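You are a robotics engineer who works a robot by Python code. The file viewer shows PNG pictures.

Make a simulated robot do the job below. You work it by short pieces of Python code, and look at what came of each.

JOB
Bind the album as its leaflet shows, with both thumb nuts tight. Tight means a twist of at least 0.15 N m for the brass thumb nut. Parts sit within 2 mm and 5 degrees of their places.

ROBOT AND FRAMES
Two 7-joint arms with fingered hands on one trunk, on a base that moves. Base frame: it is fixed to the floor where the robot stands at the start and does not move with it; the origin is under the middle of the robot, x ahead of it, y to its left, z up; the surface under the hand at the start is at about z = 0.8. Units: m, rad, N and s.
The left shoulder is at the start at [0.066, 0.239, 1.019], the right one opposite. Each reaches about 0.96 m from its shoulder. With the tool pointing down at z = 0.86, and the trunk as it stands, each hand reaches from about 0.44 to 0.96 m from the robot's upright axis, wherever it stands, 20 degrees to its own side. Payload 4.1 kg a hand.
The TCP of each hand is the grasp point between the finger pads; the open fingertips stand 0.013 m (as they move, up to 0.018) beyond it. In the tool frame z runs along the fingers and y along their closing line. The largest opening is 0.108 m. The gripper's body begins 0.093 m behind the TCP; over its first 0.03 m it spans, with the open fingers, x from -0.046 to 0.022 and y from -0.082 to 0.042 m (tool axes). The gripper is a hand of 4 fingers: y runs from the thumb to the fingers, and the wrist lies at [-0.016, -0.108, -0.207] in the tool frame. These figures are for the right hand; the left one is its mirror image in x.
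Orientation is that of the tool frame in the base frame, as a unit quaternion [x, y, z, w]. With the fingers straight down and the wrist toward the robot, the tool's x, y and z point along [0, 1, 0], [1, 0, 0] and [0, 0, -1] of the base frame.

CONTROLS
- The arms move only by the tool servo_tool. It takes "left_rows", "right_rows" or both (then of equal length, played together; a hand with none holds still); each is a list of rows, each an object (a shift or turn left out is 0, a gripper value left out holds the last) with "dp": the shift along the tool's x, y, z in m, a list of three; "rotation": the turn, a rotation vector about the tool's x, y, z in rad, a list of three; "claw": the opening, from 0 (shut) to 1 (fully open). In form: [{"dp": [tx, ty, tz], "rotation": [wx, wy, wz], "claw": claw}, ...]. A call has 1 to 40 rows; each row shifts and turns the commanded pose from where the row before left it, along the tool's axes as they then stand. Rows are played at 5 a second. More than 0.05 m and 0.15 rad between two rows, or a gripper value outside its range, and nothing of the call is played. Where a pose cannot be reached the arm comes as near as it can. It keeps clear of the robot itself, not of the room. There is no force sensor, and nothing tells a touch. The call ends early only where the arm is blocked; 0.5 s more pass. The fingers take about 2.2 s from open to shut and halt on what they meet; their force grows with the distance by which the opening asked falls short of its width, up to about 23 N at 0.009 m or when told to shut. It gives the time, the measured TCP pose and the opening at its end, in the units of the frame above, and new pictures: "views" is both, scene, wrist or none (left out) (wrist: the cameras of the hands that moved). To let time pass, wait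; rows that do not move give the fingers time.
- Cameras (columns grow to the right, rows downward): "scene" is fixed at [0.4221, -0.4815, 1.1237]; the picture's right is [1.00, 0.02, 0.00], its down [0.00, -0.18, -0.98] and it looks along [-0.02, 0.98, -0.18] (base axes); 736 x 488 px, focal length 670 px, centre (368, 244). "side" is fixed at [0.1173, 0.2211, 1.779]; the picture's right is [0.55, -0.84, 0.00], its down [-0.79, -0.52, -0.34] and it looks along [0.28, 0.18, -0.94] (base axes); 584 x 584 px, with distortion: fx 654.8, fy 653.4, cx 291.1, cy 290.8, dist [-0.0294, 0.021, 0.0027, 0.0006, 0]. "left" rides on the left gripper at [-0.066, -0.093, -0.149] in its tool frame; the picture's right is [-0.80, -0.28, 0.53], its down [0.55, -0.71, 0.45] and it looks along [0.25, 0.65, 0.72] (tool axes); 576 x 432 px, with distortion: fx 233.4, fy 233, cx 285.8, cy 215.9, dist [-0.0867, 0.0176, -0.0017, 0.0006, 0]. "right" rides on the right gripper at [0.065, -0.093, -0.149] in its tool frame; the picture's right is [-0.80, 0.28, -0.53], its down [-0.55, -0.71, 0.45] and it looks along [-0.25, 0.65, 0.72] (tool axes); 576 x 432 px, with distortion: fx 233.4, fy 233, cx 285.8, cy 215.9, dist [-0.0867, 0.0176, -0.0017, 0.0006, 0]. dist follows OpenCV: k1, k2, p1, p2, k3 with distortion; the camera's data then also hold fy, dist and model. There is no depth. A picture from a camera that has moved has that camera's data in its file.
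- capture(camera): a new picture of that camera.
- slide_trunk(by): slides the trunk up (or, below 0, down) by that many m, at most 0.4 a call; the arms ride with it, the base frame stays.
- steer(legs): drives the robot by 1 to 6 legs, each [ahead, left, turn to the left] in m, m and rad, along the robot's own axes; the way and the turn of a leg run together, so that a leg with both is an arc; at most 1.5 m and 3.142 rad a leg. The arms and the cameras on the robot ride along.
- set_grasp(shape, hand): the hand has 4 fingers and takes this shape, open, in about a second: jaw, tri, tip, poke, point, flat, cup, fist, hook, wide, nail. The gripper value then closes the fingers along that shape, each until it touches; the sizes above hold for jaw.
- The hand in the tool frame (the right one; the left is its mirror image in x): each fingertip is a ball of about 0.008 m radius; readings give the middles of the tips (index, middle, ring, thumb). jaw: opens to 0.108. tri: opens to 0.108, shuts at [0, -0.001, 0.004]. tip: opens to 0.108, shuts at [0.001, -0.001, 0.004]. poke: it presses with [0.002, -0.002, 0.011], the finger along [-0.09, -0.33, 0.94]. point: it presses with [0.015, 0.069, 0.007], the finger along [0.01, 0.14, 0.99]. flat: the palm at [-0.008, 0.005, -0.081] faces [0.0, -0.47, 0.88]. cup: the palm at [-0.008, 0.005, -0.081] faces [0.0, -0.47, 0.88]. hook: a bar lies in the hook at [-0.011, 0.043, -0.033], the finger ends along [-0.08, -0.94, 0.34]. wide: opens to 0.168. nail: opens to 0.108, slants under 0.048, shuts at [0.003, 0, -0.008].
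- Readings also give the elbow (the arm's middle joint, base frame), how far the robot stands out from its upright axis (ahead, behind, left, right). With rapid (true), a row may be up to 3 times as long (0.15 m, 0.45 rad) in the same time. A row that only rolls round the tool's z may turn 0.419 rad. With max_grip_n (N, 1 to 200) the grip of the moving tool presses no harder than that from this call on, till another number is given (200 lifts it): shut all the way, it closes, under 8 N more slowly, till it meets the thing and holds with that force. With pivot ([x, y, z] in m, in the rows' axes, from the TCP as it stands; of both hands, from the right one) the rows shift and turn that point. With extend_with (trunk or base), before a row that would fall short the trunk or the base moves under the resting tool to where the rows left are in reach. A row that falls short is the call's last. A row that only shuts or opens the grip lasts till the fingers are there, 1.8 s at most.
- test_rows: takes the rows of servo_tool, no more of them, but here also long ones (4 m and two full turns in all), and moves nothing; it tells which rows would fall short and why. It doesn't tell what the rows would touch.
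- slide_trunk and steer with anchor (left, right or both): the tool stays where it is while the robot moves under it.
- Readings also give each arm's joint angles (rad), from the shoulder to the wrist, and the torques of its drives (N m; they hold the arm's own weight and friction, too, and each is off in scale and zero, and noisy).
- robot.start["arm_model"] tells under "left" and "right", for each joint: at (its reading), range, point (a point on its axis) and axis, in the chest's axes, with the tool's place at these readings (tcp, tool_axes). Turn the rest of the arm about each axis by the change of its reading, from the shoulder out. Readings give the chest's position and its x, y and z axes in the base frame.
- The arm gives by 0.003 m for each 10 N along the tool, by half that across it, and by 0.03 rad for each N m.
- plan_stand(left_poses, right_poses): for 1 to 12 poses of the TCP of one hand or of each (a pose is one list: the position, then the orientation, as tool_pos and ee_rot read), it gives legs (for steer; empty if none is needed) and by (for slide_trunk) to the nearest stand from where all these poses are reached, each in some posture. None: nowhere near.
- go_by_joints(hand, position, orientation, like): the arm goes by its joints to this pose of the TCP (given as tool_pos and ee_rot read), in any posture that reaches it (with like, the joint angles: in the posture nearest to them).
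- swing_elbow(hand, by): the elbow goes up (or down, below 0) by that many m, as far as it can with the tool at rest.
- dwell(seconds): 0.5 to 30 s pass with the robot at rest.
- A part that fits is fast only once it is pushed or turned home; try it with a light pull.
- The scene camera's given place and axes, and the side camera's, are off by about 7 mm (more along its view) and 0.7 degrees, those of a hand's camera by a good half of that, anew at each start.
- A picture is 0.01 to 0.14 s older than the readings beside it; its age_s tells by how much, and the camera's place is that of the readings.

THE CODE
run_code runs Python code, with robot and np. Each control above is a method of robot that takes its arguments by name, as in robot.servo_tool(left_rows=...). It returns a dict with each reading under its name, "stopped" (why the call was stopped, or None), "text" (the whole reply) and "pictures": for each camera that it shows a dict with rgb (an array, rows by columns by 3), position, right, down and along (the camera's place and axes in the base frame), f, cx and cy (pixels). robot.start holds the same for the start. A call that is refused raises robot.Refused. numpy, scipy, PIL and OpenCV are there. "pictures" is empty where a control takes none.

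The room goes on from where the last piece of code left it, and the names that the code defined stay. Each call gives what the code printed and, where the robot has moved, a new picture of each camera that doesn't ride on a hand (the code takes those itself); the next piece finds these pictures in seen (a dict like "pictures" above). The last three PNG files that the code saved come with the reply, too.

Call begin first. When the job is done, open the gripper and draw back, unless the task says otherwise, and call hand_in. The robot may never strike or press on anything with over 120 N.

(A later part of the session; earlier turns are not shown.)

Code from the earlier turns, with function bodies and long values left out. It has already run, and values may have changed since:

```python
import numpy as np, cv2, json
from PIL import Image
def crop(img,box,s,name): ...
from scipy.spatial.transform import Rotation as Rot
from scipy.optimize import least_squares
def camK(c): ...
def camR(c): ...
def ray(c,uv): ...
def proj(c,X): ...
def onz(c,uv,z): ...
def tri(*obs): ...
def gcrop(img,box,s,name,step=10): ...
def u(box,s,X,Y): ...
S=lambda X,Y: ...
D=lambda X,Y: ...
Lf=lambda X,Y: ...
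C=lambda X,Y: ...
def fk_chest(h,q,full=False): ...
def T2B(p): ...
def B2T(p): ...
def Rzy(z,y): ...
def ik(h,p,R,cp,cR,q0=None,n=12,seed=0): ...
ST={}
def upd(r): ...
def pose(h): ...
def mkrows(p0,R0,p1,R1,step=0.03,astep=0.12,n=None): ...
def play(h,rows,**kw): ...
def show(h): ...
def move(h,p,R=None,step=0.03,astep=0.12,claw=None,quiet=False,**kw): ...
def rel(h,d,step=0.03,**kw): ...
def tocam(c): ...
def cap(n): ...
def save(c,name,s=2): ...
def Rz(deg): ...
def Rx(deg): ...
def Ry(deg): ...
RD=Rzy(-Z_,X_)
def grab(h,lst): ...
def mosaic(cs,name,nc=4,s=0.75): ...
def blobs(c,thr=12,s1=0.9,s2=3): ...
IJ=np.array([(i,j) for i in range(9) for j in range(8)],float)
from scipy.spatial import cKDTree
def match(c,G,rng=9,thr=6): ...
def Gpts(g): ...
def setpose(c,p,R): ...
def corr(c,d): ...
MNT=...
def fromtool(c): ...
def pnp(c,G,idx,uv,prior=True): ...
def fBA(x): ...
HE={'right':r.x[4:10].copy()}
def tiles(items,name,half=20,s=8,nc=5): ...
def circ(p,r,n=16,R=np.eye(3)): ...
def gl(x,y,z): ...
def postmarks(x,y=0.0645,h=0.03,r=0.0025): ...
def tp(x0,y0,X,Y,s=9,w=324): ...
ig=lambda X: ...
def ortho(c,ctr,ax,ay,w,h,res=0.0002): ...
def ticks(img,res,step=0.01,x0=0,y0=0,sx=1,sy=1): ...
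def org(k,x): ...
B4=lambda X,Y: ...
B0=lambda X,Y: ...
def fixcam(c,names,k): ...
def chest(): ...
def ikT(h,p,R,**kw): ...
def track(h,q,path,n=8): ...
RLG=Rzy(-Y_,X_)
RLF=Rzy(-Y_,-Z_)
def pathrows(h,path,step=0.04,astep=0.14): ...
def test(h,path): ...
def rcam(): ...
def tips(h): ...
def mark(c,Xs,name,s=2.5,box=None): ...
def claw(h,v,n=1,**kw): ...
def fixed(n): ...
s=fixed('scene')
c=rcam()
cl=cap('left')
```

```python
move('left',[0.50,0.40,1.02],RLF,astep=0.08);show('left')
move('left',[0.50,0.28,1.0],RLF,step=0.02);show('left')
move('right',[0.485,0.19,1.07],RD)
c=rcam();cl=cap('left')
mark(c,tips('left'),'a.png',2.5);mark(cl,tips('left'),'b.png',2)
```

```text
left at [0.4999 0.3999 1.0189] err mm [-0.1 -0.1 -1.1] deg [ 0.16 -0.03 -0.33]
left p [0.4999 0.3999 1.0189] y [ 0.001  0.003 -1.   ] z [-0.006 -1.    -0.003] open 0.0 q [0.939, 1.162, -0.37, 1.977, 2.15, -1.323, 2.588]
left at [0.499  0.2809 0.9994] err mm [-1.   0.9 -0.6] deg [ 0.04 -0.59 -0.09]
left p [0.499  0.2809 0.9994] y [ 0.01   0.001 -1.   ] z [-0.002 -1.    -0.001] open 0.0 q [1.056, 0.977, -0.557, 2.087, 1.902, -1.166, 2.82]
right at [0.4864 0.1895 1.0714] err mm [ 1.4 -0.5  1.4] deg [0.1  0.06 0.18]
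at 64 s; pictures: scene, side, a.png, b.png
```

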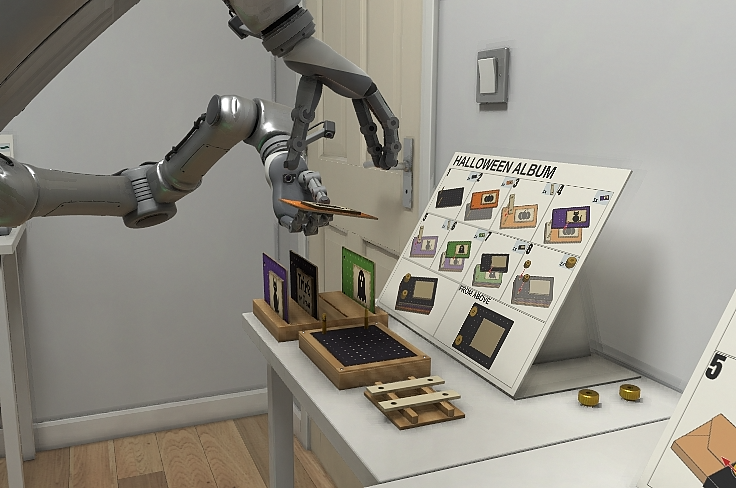

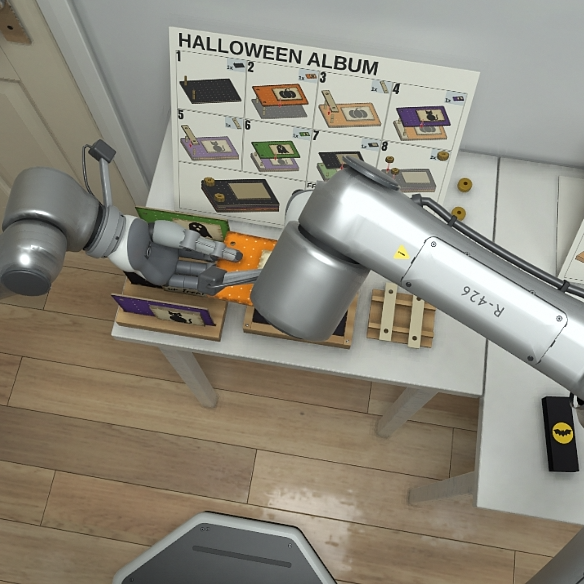

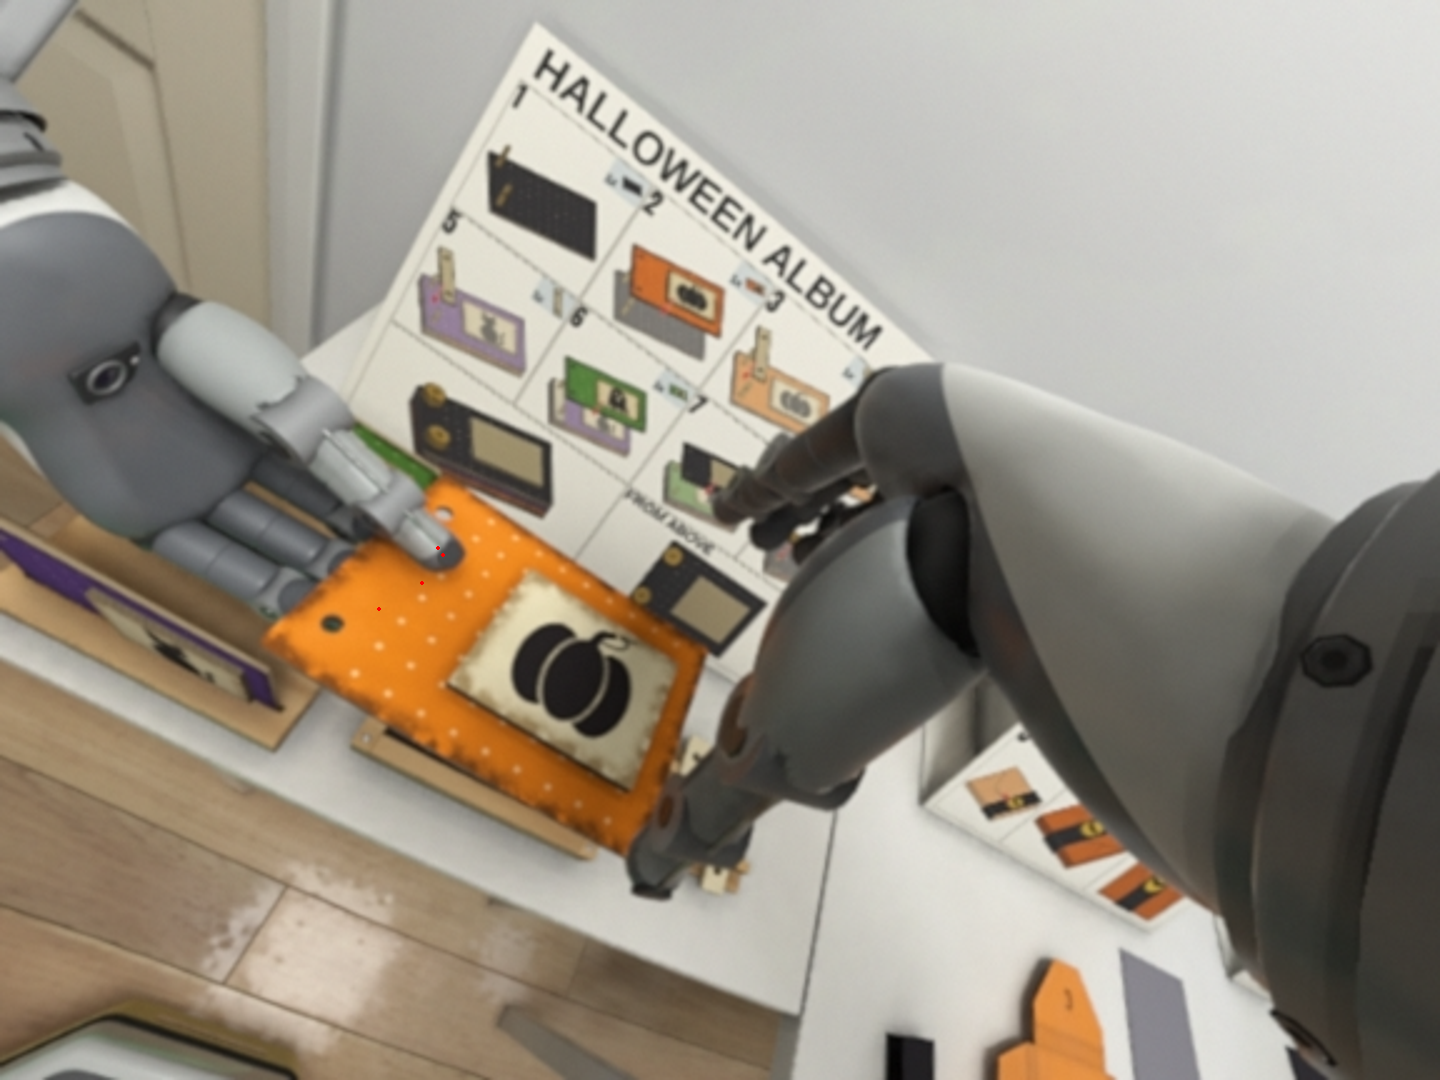

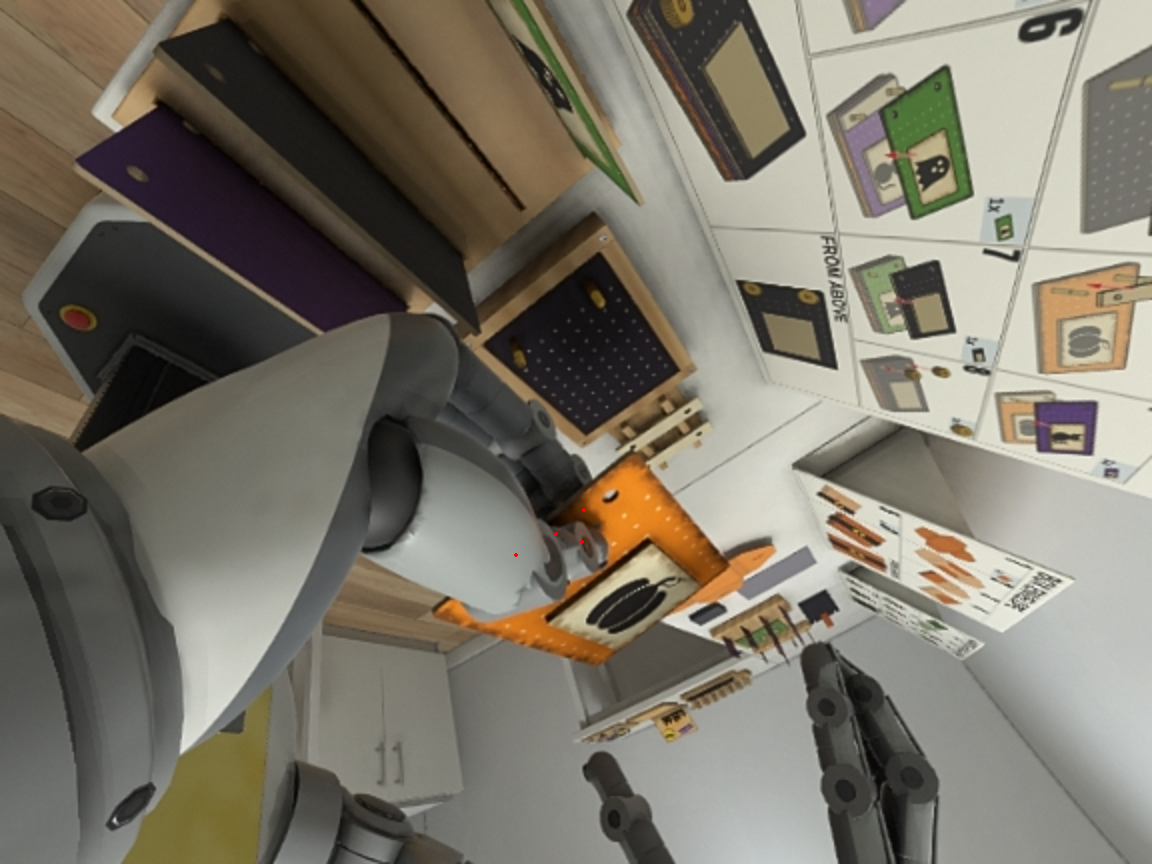

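```python
LOC=np.c_[-(IJ[:,1]-3.5)*0.012,-(IJ[:,0]-4)*0.012,0*IJ[:,0]]
KP={'hN':[-0.032,0.064,0],'hF':[0.032,0.064,0],'NL':[-0.05,0.076,0],'FL':[0.05,0.076,0],'FR':[0.05,-0.064,0],'NR':[-0.05,-0.064,0]}
def blobs2(c,thr=4,ch=2,s1=0.9,s2=2.5):
    g=c['rgb'].astype(np.float32).mean(2)
    d=cv2.GaussianBlur(g,(0,0),s1)-cv2.GaussianBlur(g,(0,0),s2)
    m=(d==cv2.dilate(d,np.ones((5,5))))&(d>thr)
    ys,xs=np.nonzero(m);out=[]
    for x,y in zip(xs,ys):
        if 3<x<g.shape[1]-4 and 3<y<g.shape[0]-4:
            hxx=2*d[y,x]-d[y,x+1]-d[y,x-1];hyy=2*d[y,x]-d[y+1,x]-d[y-1,x];hxy=-(d[y+1,x+1]+d[y-1,x-1]-d[y+1,x-1]-d[y-1,x+1])/4
            if hxx*hyy-hxy**2<0.17*(hxx+hyy)**2: continue
            dd=np.linalg.solve([[hxx,hxy],[hxy,hyy]],[(d[y,x+1]-d[y,x-1])/2,(d[y+1,x]-d[y-1,x])/2])
            out.append((x+dd[0],y+dd[1]))
    return np.array(out)
def W_(x,P): return np.atleast_2d(P)@Rot.from_rotvec(x[3:6]).as_matrix().T+x[:3]
VIS=~((LOC[:,1]<0.025)&(abs(LOC[:,0])<0.035))
def fitkp(c,kp,x0):
    P=np.array([KP[k] for k in kp]);uv=np.array(list(kp.values()))
    return least_squares(lambda x:(proj(c,W_(x,P))-uv).ravel(),x0,x_scale=1e-3).x
def fitdots(c,x,sel=VIS,rad=(3,1.5,1.0),thr=3,verbose=True):
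    b=blobs2(c,thr);t=cKDTree(b);L=LOC[sel];x0=x.copy()
    for rd in rad:
        d,i=t.query(proj(c,W_(x,L)));ok=d<rd
        r=least_squares(lambda x:np.r_[(proj(c,W_(x,L[ok]))-b[i[ok]]).ravel()/0.15,(x-x0)/[.01,.01,.01,.1,.1,.1]],x,loss='soft_l1',x_scale=1e-3);x=r.x
    if verbose: print('dots',ok.sum(),'rms',round(np.sqrt(np.mean(r.fun[:-6]**2))*0.15,2),'p',x[:3],'deg',np.degrees(x[3:]).round(2))
    return x
def cardmarks(x): 
    R=Rot.from_rotvec(x[3:6]).as_matrix()
    return np.vstack([W_(x,LOC[VIS]),W_(x,list(KP.values())),circ(W_(x,KP['hN'])[0],0.0035,10,R),circ(W_(x,KP['hF'])[0],0.0035,10,R)])
A=lambda X,Y,s=2.5:(X/s-.5,Y/s-.5)
x=fitkp(c,{'hN':A(333,623),'hF':A(444,513),'NL':A(262,638),'FL':A(444,475),'FR':A(707,657)},np.r_[0.49,0.22,1.0,0,0,0]);print(x)
x=fitdots(c,x)
mark(c,cardmarks(x),'a.png',6,(90,170,300,360))
mark(fixed('scene'),W_(x,list(KP.values())),'b.png',8,(260,150,410,250))
```

```text
[ 0.4846  0.2235  1.0052  0.0074  0.2234 -0.0481]
dots 29 rms 0.09 p [0.4852 0.2246 1.0043] deg [-1.67  9.41 -3.03]
at 64 s; pictures: a.png, b.png
```

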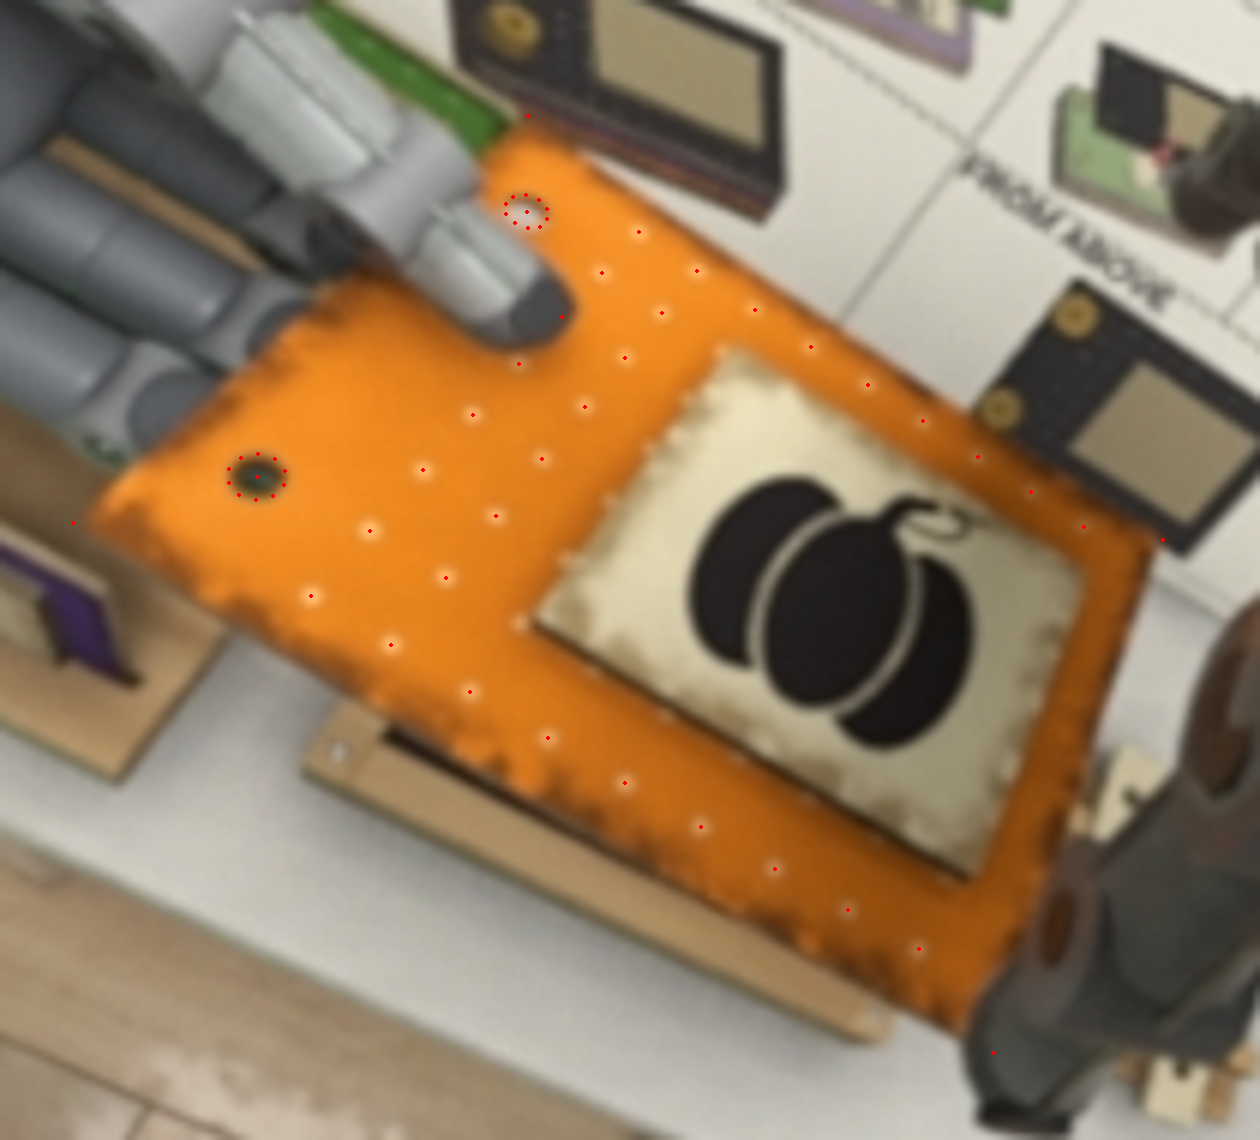

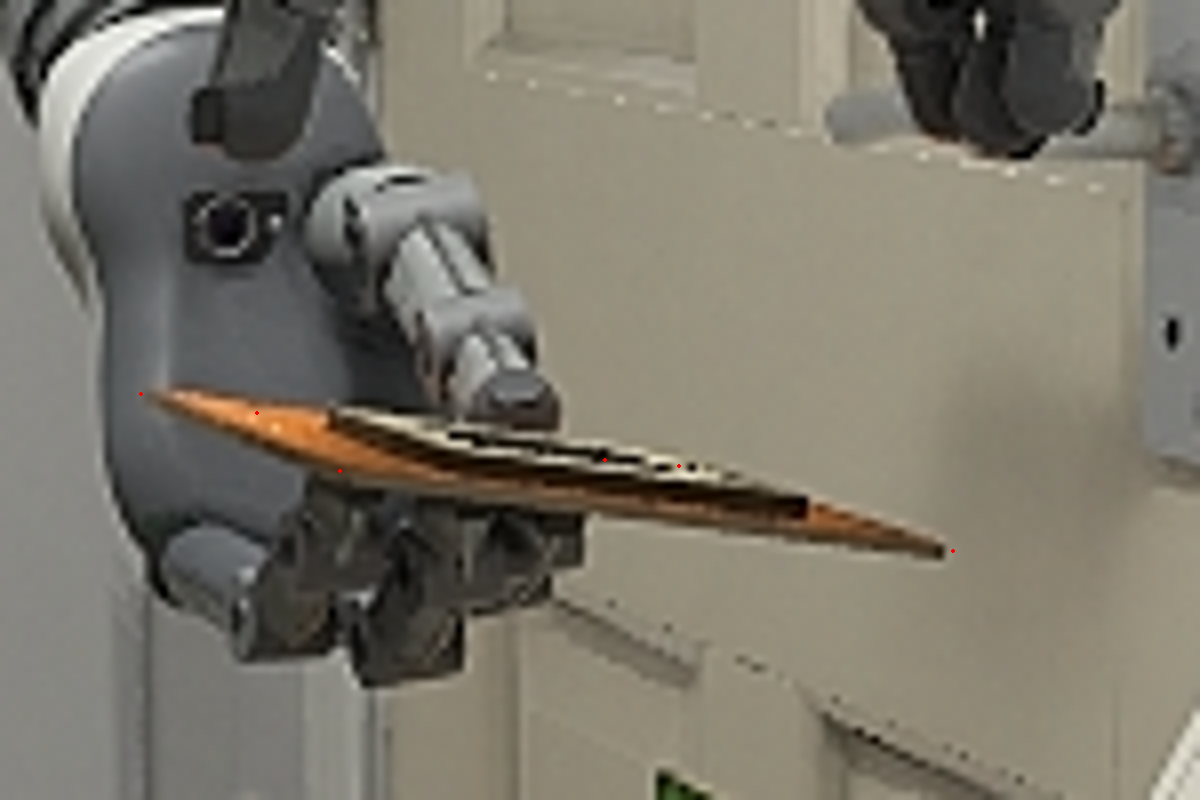

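```python
def xR(x): return Rot.from_rotvec(x[3:6]).as_matrix()
def relpose(h,x):
    p,R=pose(h);return R.T@(x[:3]-p),R.T@xR(x)
def abspose(h,rp):
    p,R=pose(h);return np.r_[p+R@rp[0],Rot.from_matrix(R@rp[1]).as_rotvec()]
def toolfor(rp,pc,Rc):
    R=Rc@rp[1].T;return np.array(pc)-R@rp[0],R
Image.fromarray(ticks(ortho(c,x[:3],-xR(x)[:,1],-xR(x)[:,0],0.18,0.13,0.00015),0.00015,sx=-1,sy=-1)).save('a.png')
rpL=relpose('left',x);print(rpL)
HO=np.array([0.49,0.22,1.0])
move('left',*toolfor(rpL,HO,np.eye(3)),astep=0.05)
move('right',HO+[0,0.004,0.035],RD,step=0.015)
c=rcam();x=fitdots(c,abspose('left',rpL),rad=(4,2,1))
mark(c,cardmarks(x),'b.png',4,(40,120,340,400))
print(relpose('right',x))
mark(fixed('scene'),np.vstack([tips('right'),W_(x,list(KP.values()))]),'c.png',7,(260,130,420,250))
```

```text
(array([ 0.0132, -0.004 ,  0.0563]), array([[-0.9835, -0.0483, -0.1743],
       [ 0.1728,  0.0345, -0.9844],
       [ 0.0536, -0.9982, -0.0256]]))
left at [0.5015 0.2752 1.0009] err mm [ 0.8 -1.8  1.1] deg [-0.3   0.47  0.2 ]
right at [0.4913 0.2235 1.0336] err mm [ 1.3 -0.5 -1.4] deg [-0.   -0.41 -0.49]
dots 24 rms 0.08 p [0.4897 0.2189 1.0007] deg [-0.23  0.36  0.66]
(array([-0.0046, -0.0018,  0.0329]), array([[ 0.02  ,  0.9998,  0.004 ],
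       [ 0.9997, -0.02  ,  0.0135],
       [ 0.0135,  0.0037, -0.9999]]))
at 67 s; pictures: scene, side, a.png, b.png, c.png
```

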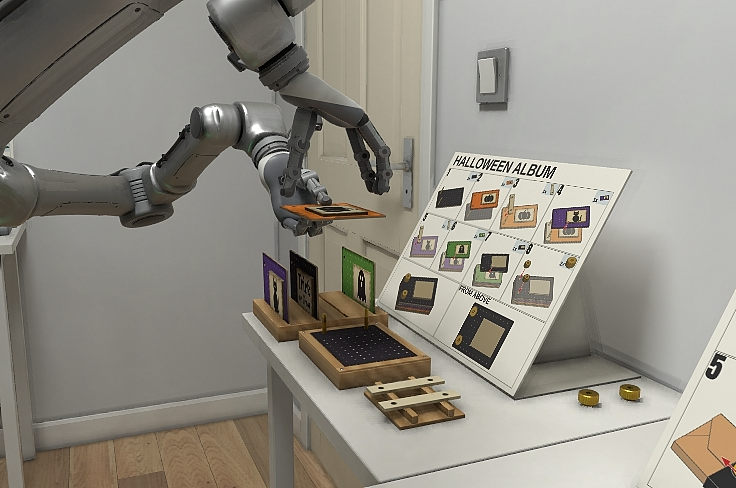

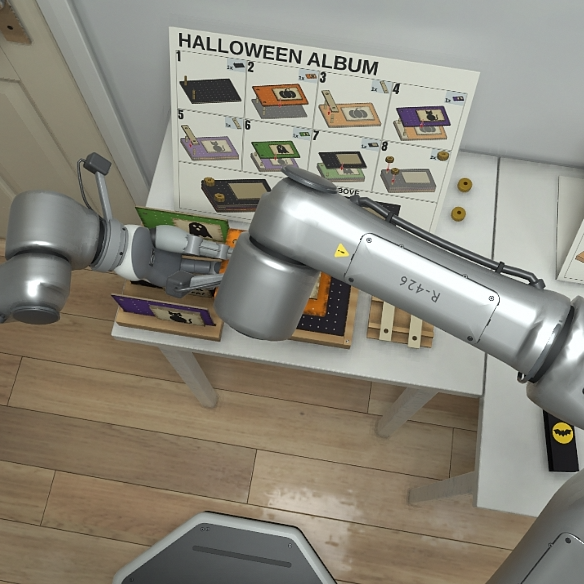

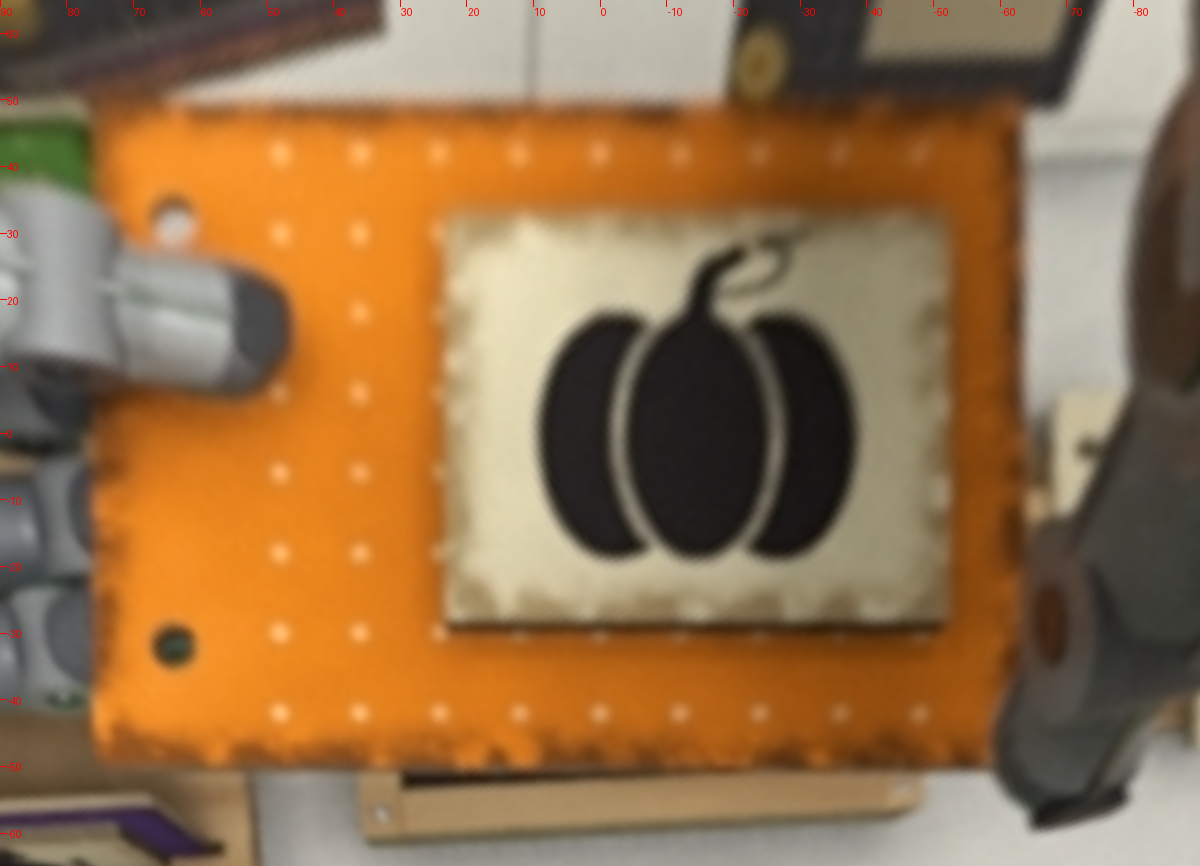

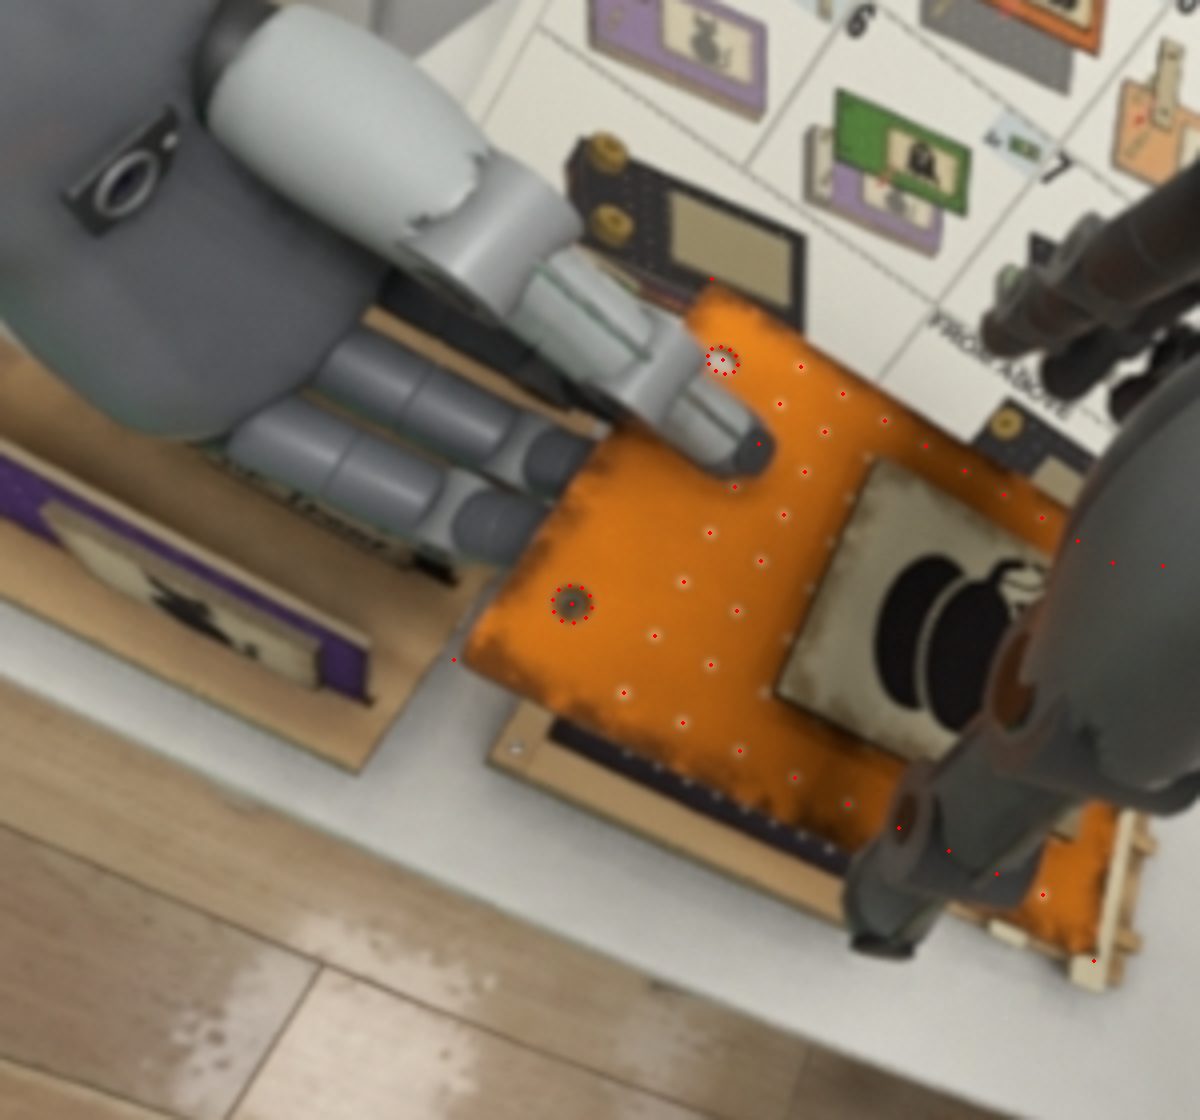

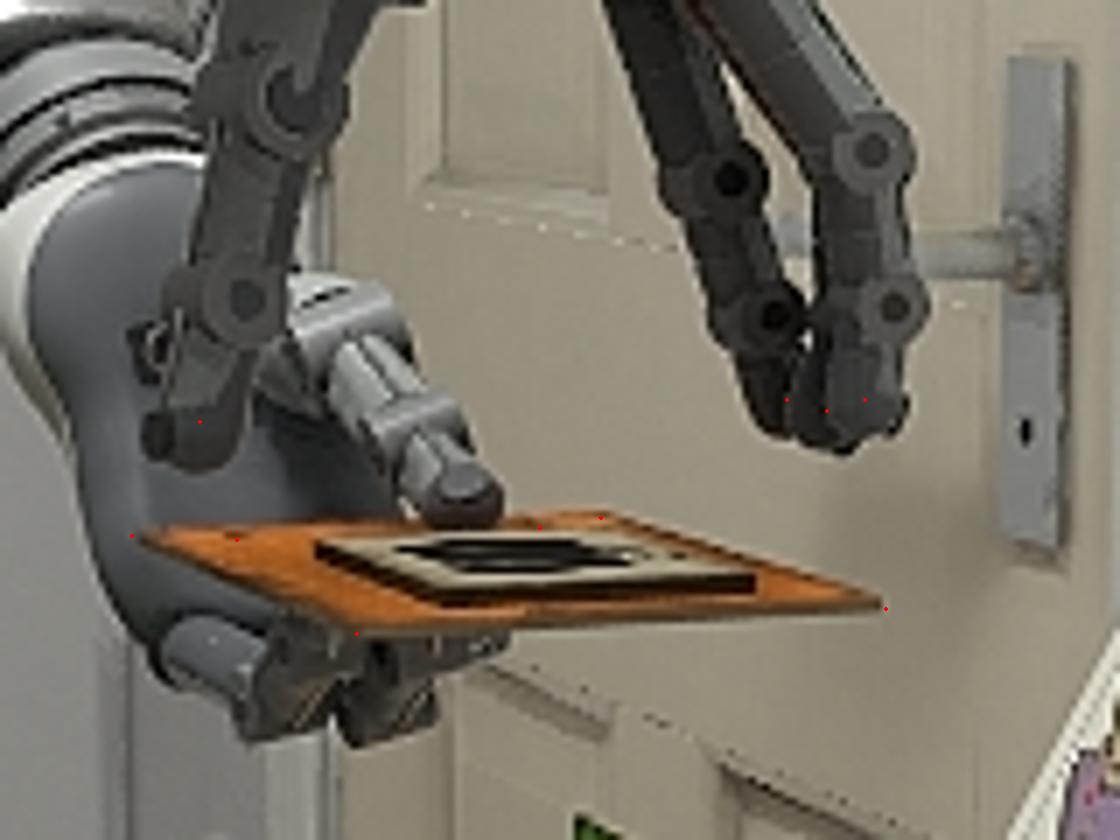

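```python
def toolcam(c,h='right'):
    t,M=MNT[h];return corr(setpose(c,t,M),HE[h])
def x2(p,R): return np.r_[p,Rot.from_matrix(R).as_rotvec()]
RCT=RD.T  # card axes in tool frame when aligned
def fitcard_tool(c,rp,**kw):
    # fit in an aligned frame (tool frame turned by RD) to keep rotation vectors small
    ct=toolcam(c);ca=setpose(ct,RD@ct['position'],RD@camR(ct))
    x=fitdots(ca,x2(RD@rp[0],RD@rp[1]),**kw);return (RD.T@x[:3],RD.T@xR(x)),ca,x
def toolstep(h,dp,dR=np.eye(3),step=0.01,astep=0.05,**kw):
    return play(h,mkrows(np.zeros(3),np.eye(3),dp,dR,step,astep),**kw)
def align(rp,pt,Rt=RCT,**kw):
    dR=rp[1]@Rt.T;dp=rp[0]-dR@np.array(pt);toolstep('right',dp,dR,**kw);return (np.array(pt,float),Rt)
rp,ca,xa=fitcard_tool(c,relpose('right',x))
rp=align(rp,[-0.004,0.0005,0.018])
c=rcam();rp,ca,xa=fitcard_tool(c,rp)
rp=align(rp,[-0.004,0.0005,-0.003],step=0.007)
c=rcam();rp,ca,xa=fitcard_tool(c,rp);print(rp[0],ST['right_fingertips'])
mark(ca,cardmarks(xa),'b.png',4,(40,120,340,400))
x=abspose('right',rp)
mark(fixed('scene'),np.vstack([tips('right'),W_(x,list(KP.values()))]),'c.png',7,(260,130,420,250))
cl=cap('left');mark(cl,tips('right'),'a.png',4,(200,170,450,400))
```

```text
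dots 24 rms 0.08 p [-0.0021 -0.0048 -0.0328] deg [-0.09  0.69  1.05]
dots 23 rms 0.1 p [ 0.0008 -0.0049 -0.0183] deg [-0.34  0.26 -0.31]
dots 23 rms 0.1 p [ 0.0007 -0.004   0.0027] deg [0.51 0.3  0.07]
[-0.004   0.0007 -0.0027] [[0.009, 0.0622, 0.0043], [-0.0098, 0.0624, 0.0041], [-0.0284, 0.0621, 0.0], [-0.0077, -0.0603, 0.0014]]
at 69 s; pictures: scene, side, b.png, c.png, a.png
```

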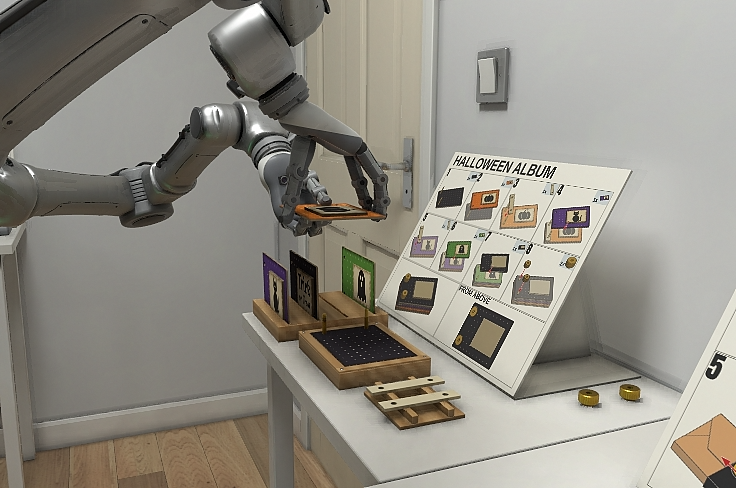

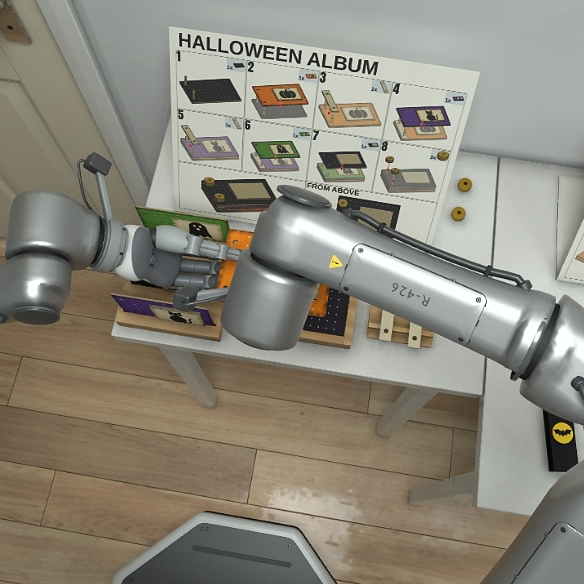

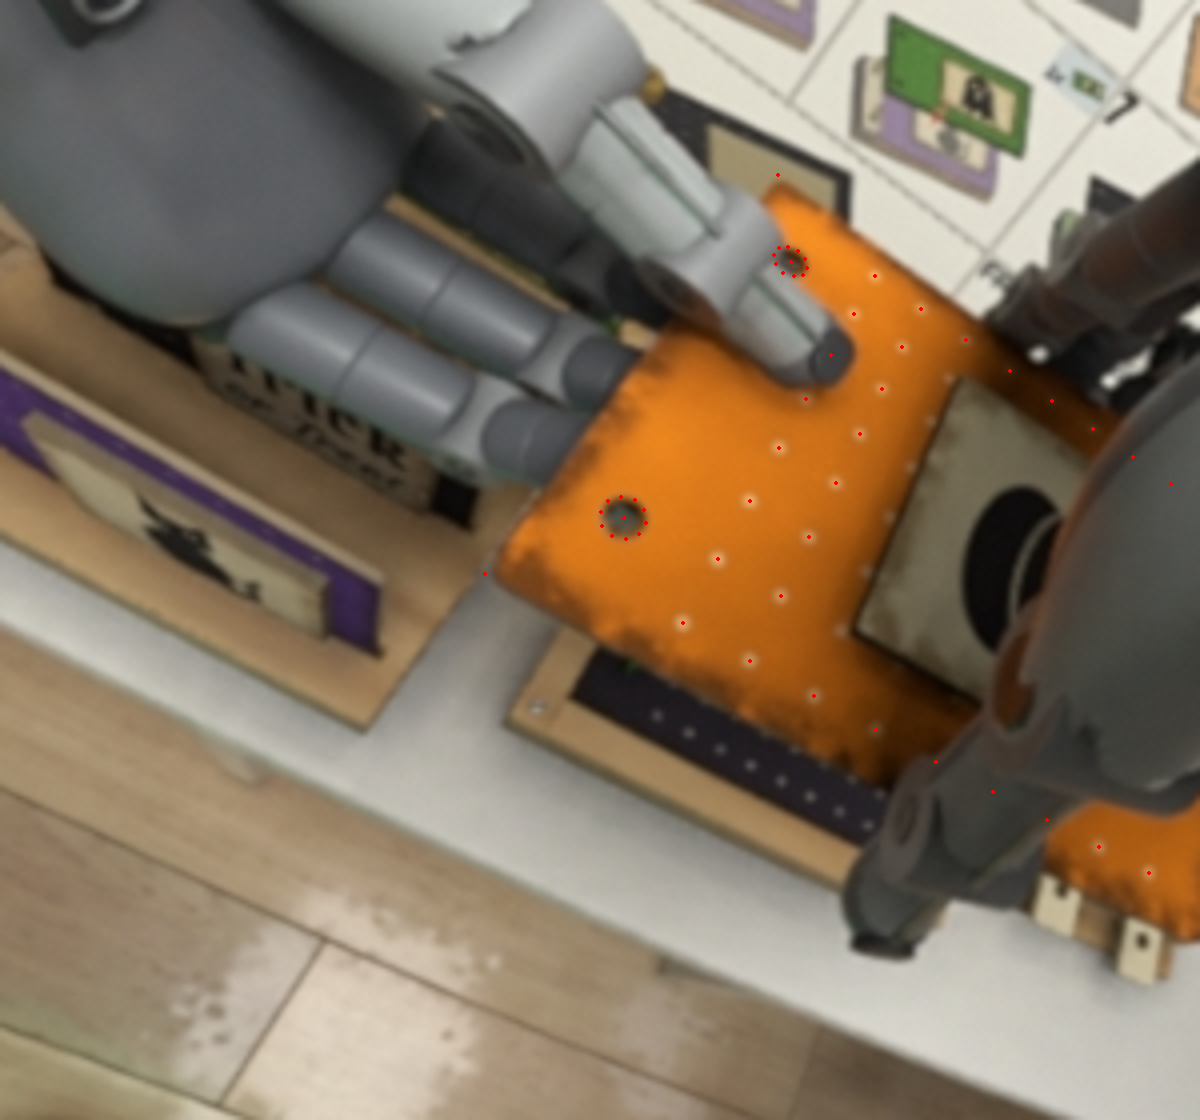

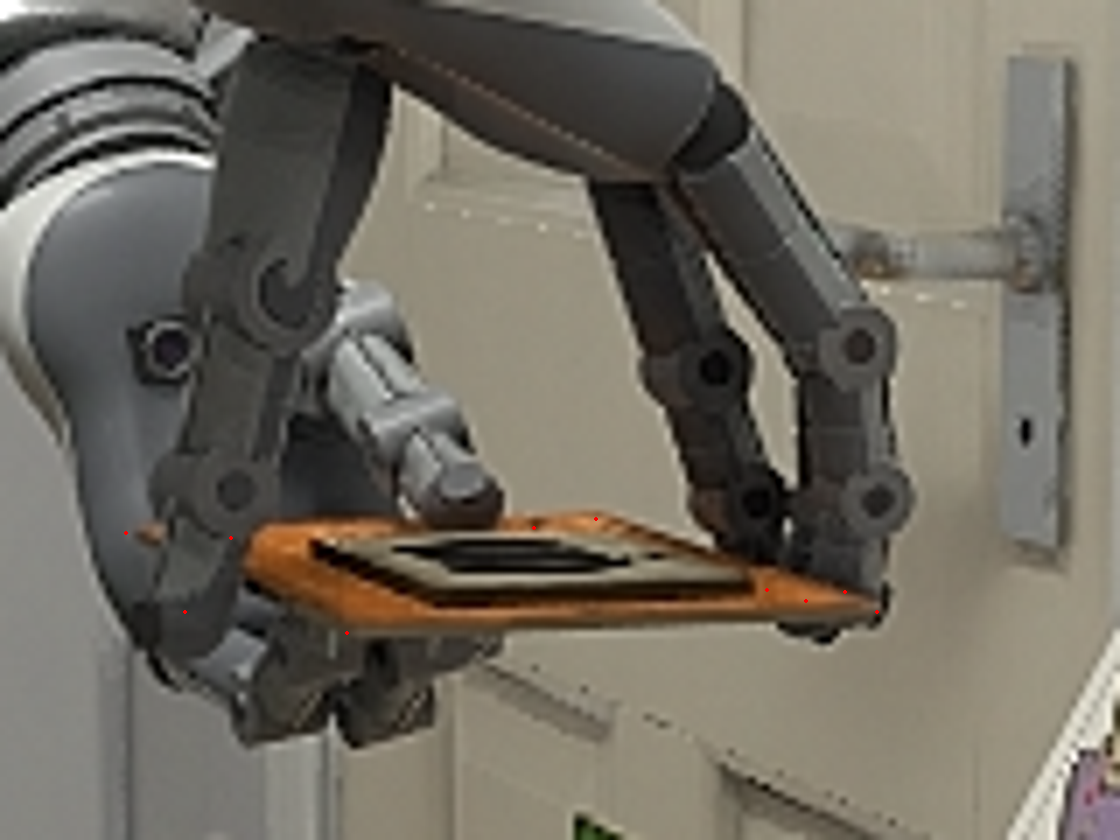

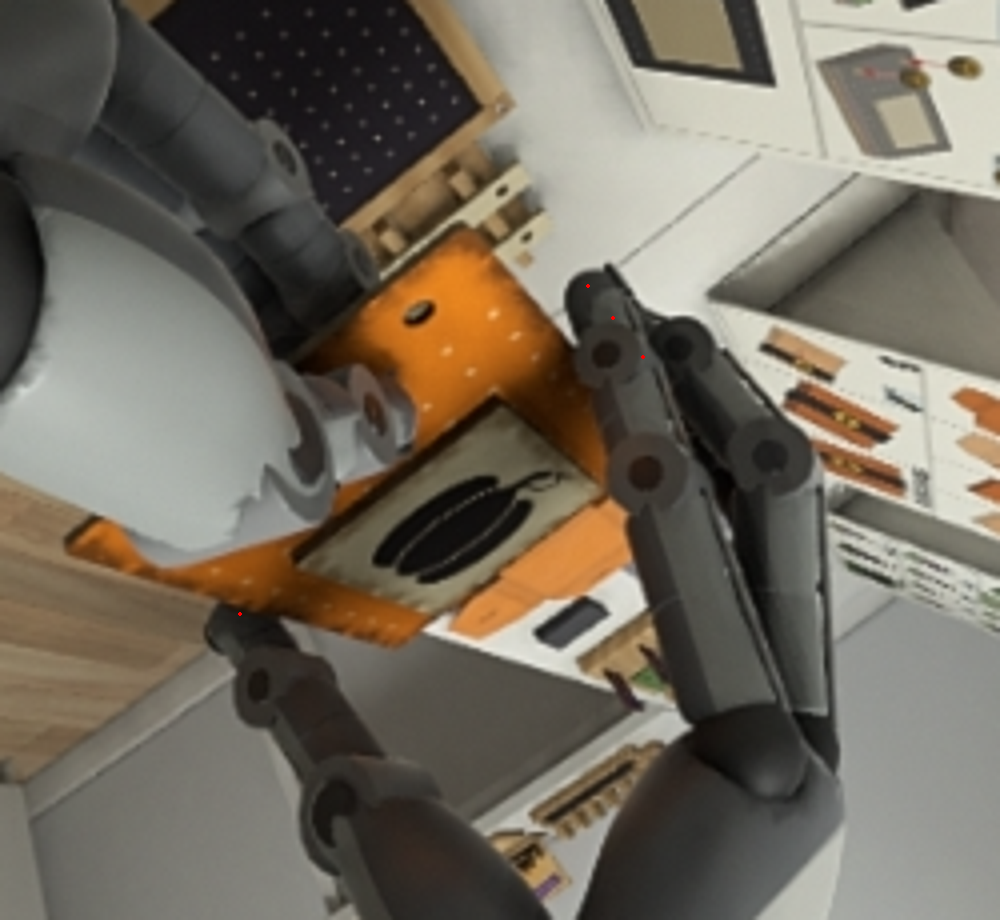

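```python
claw('right',0.0,max_grip_n=8);claw('right',0.0,3)
print(ST['right_opening'],ST['right_fingertips'])
c=rcam();rp,ca,xa=fitcard_tool(c,rp)
mark(ca,cardmarks(xa),'b.png',4,(40,120,340,400))
x=abspose('right',rp)
mark(fixed('scene'),np.vstack([tips('right'),W_(x,list(KP.values()))]),'c.png',7,(260,130,420,250))
cl=cap('left');mark(cl,tips('right'),'a.png',4,(200,170,450,400))
```

```text
0.0936 [[0.0087, 0.0608, 0.0043], [-0.0098, 0.0539, 0.0035], [-0.0282, 0.057, 0.0001], [-0.0056, -0.0545, 0.0015]]
dots 22 rms 0.07 p [ 0.0016 -0.004   0.0026] deg [-0.14 -2.14  0.36]
at 71 s; pictures: scene, side, b.png, c.png, a.png
```

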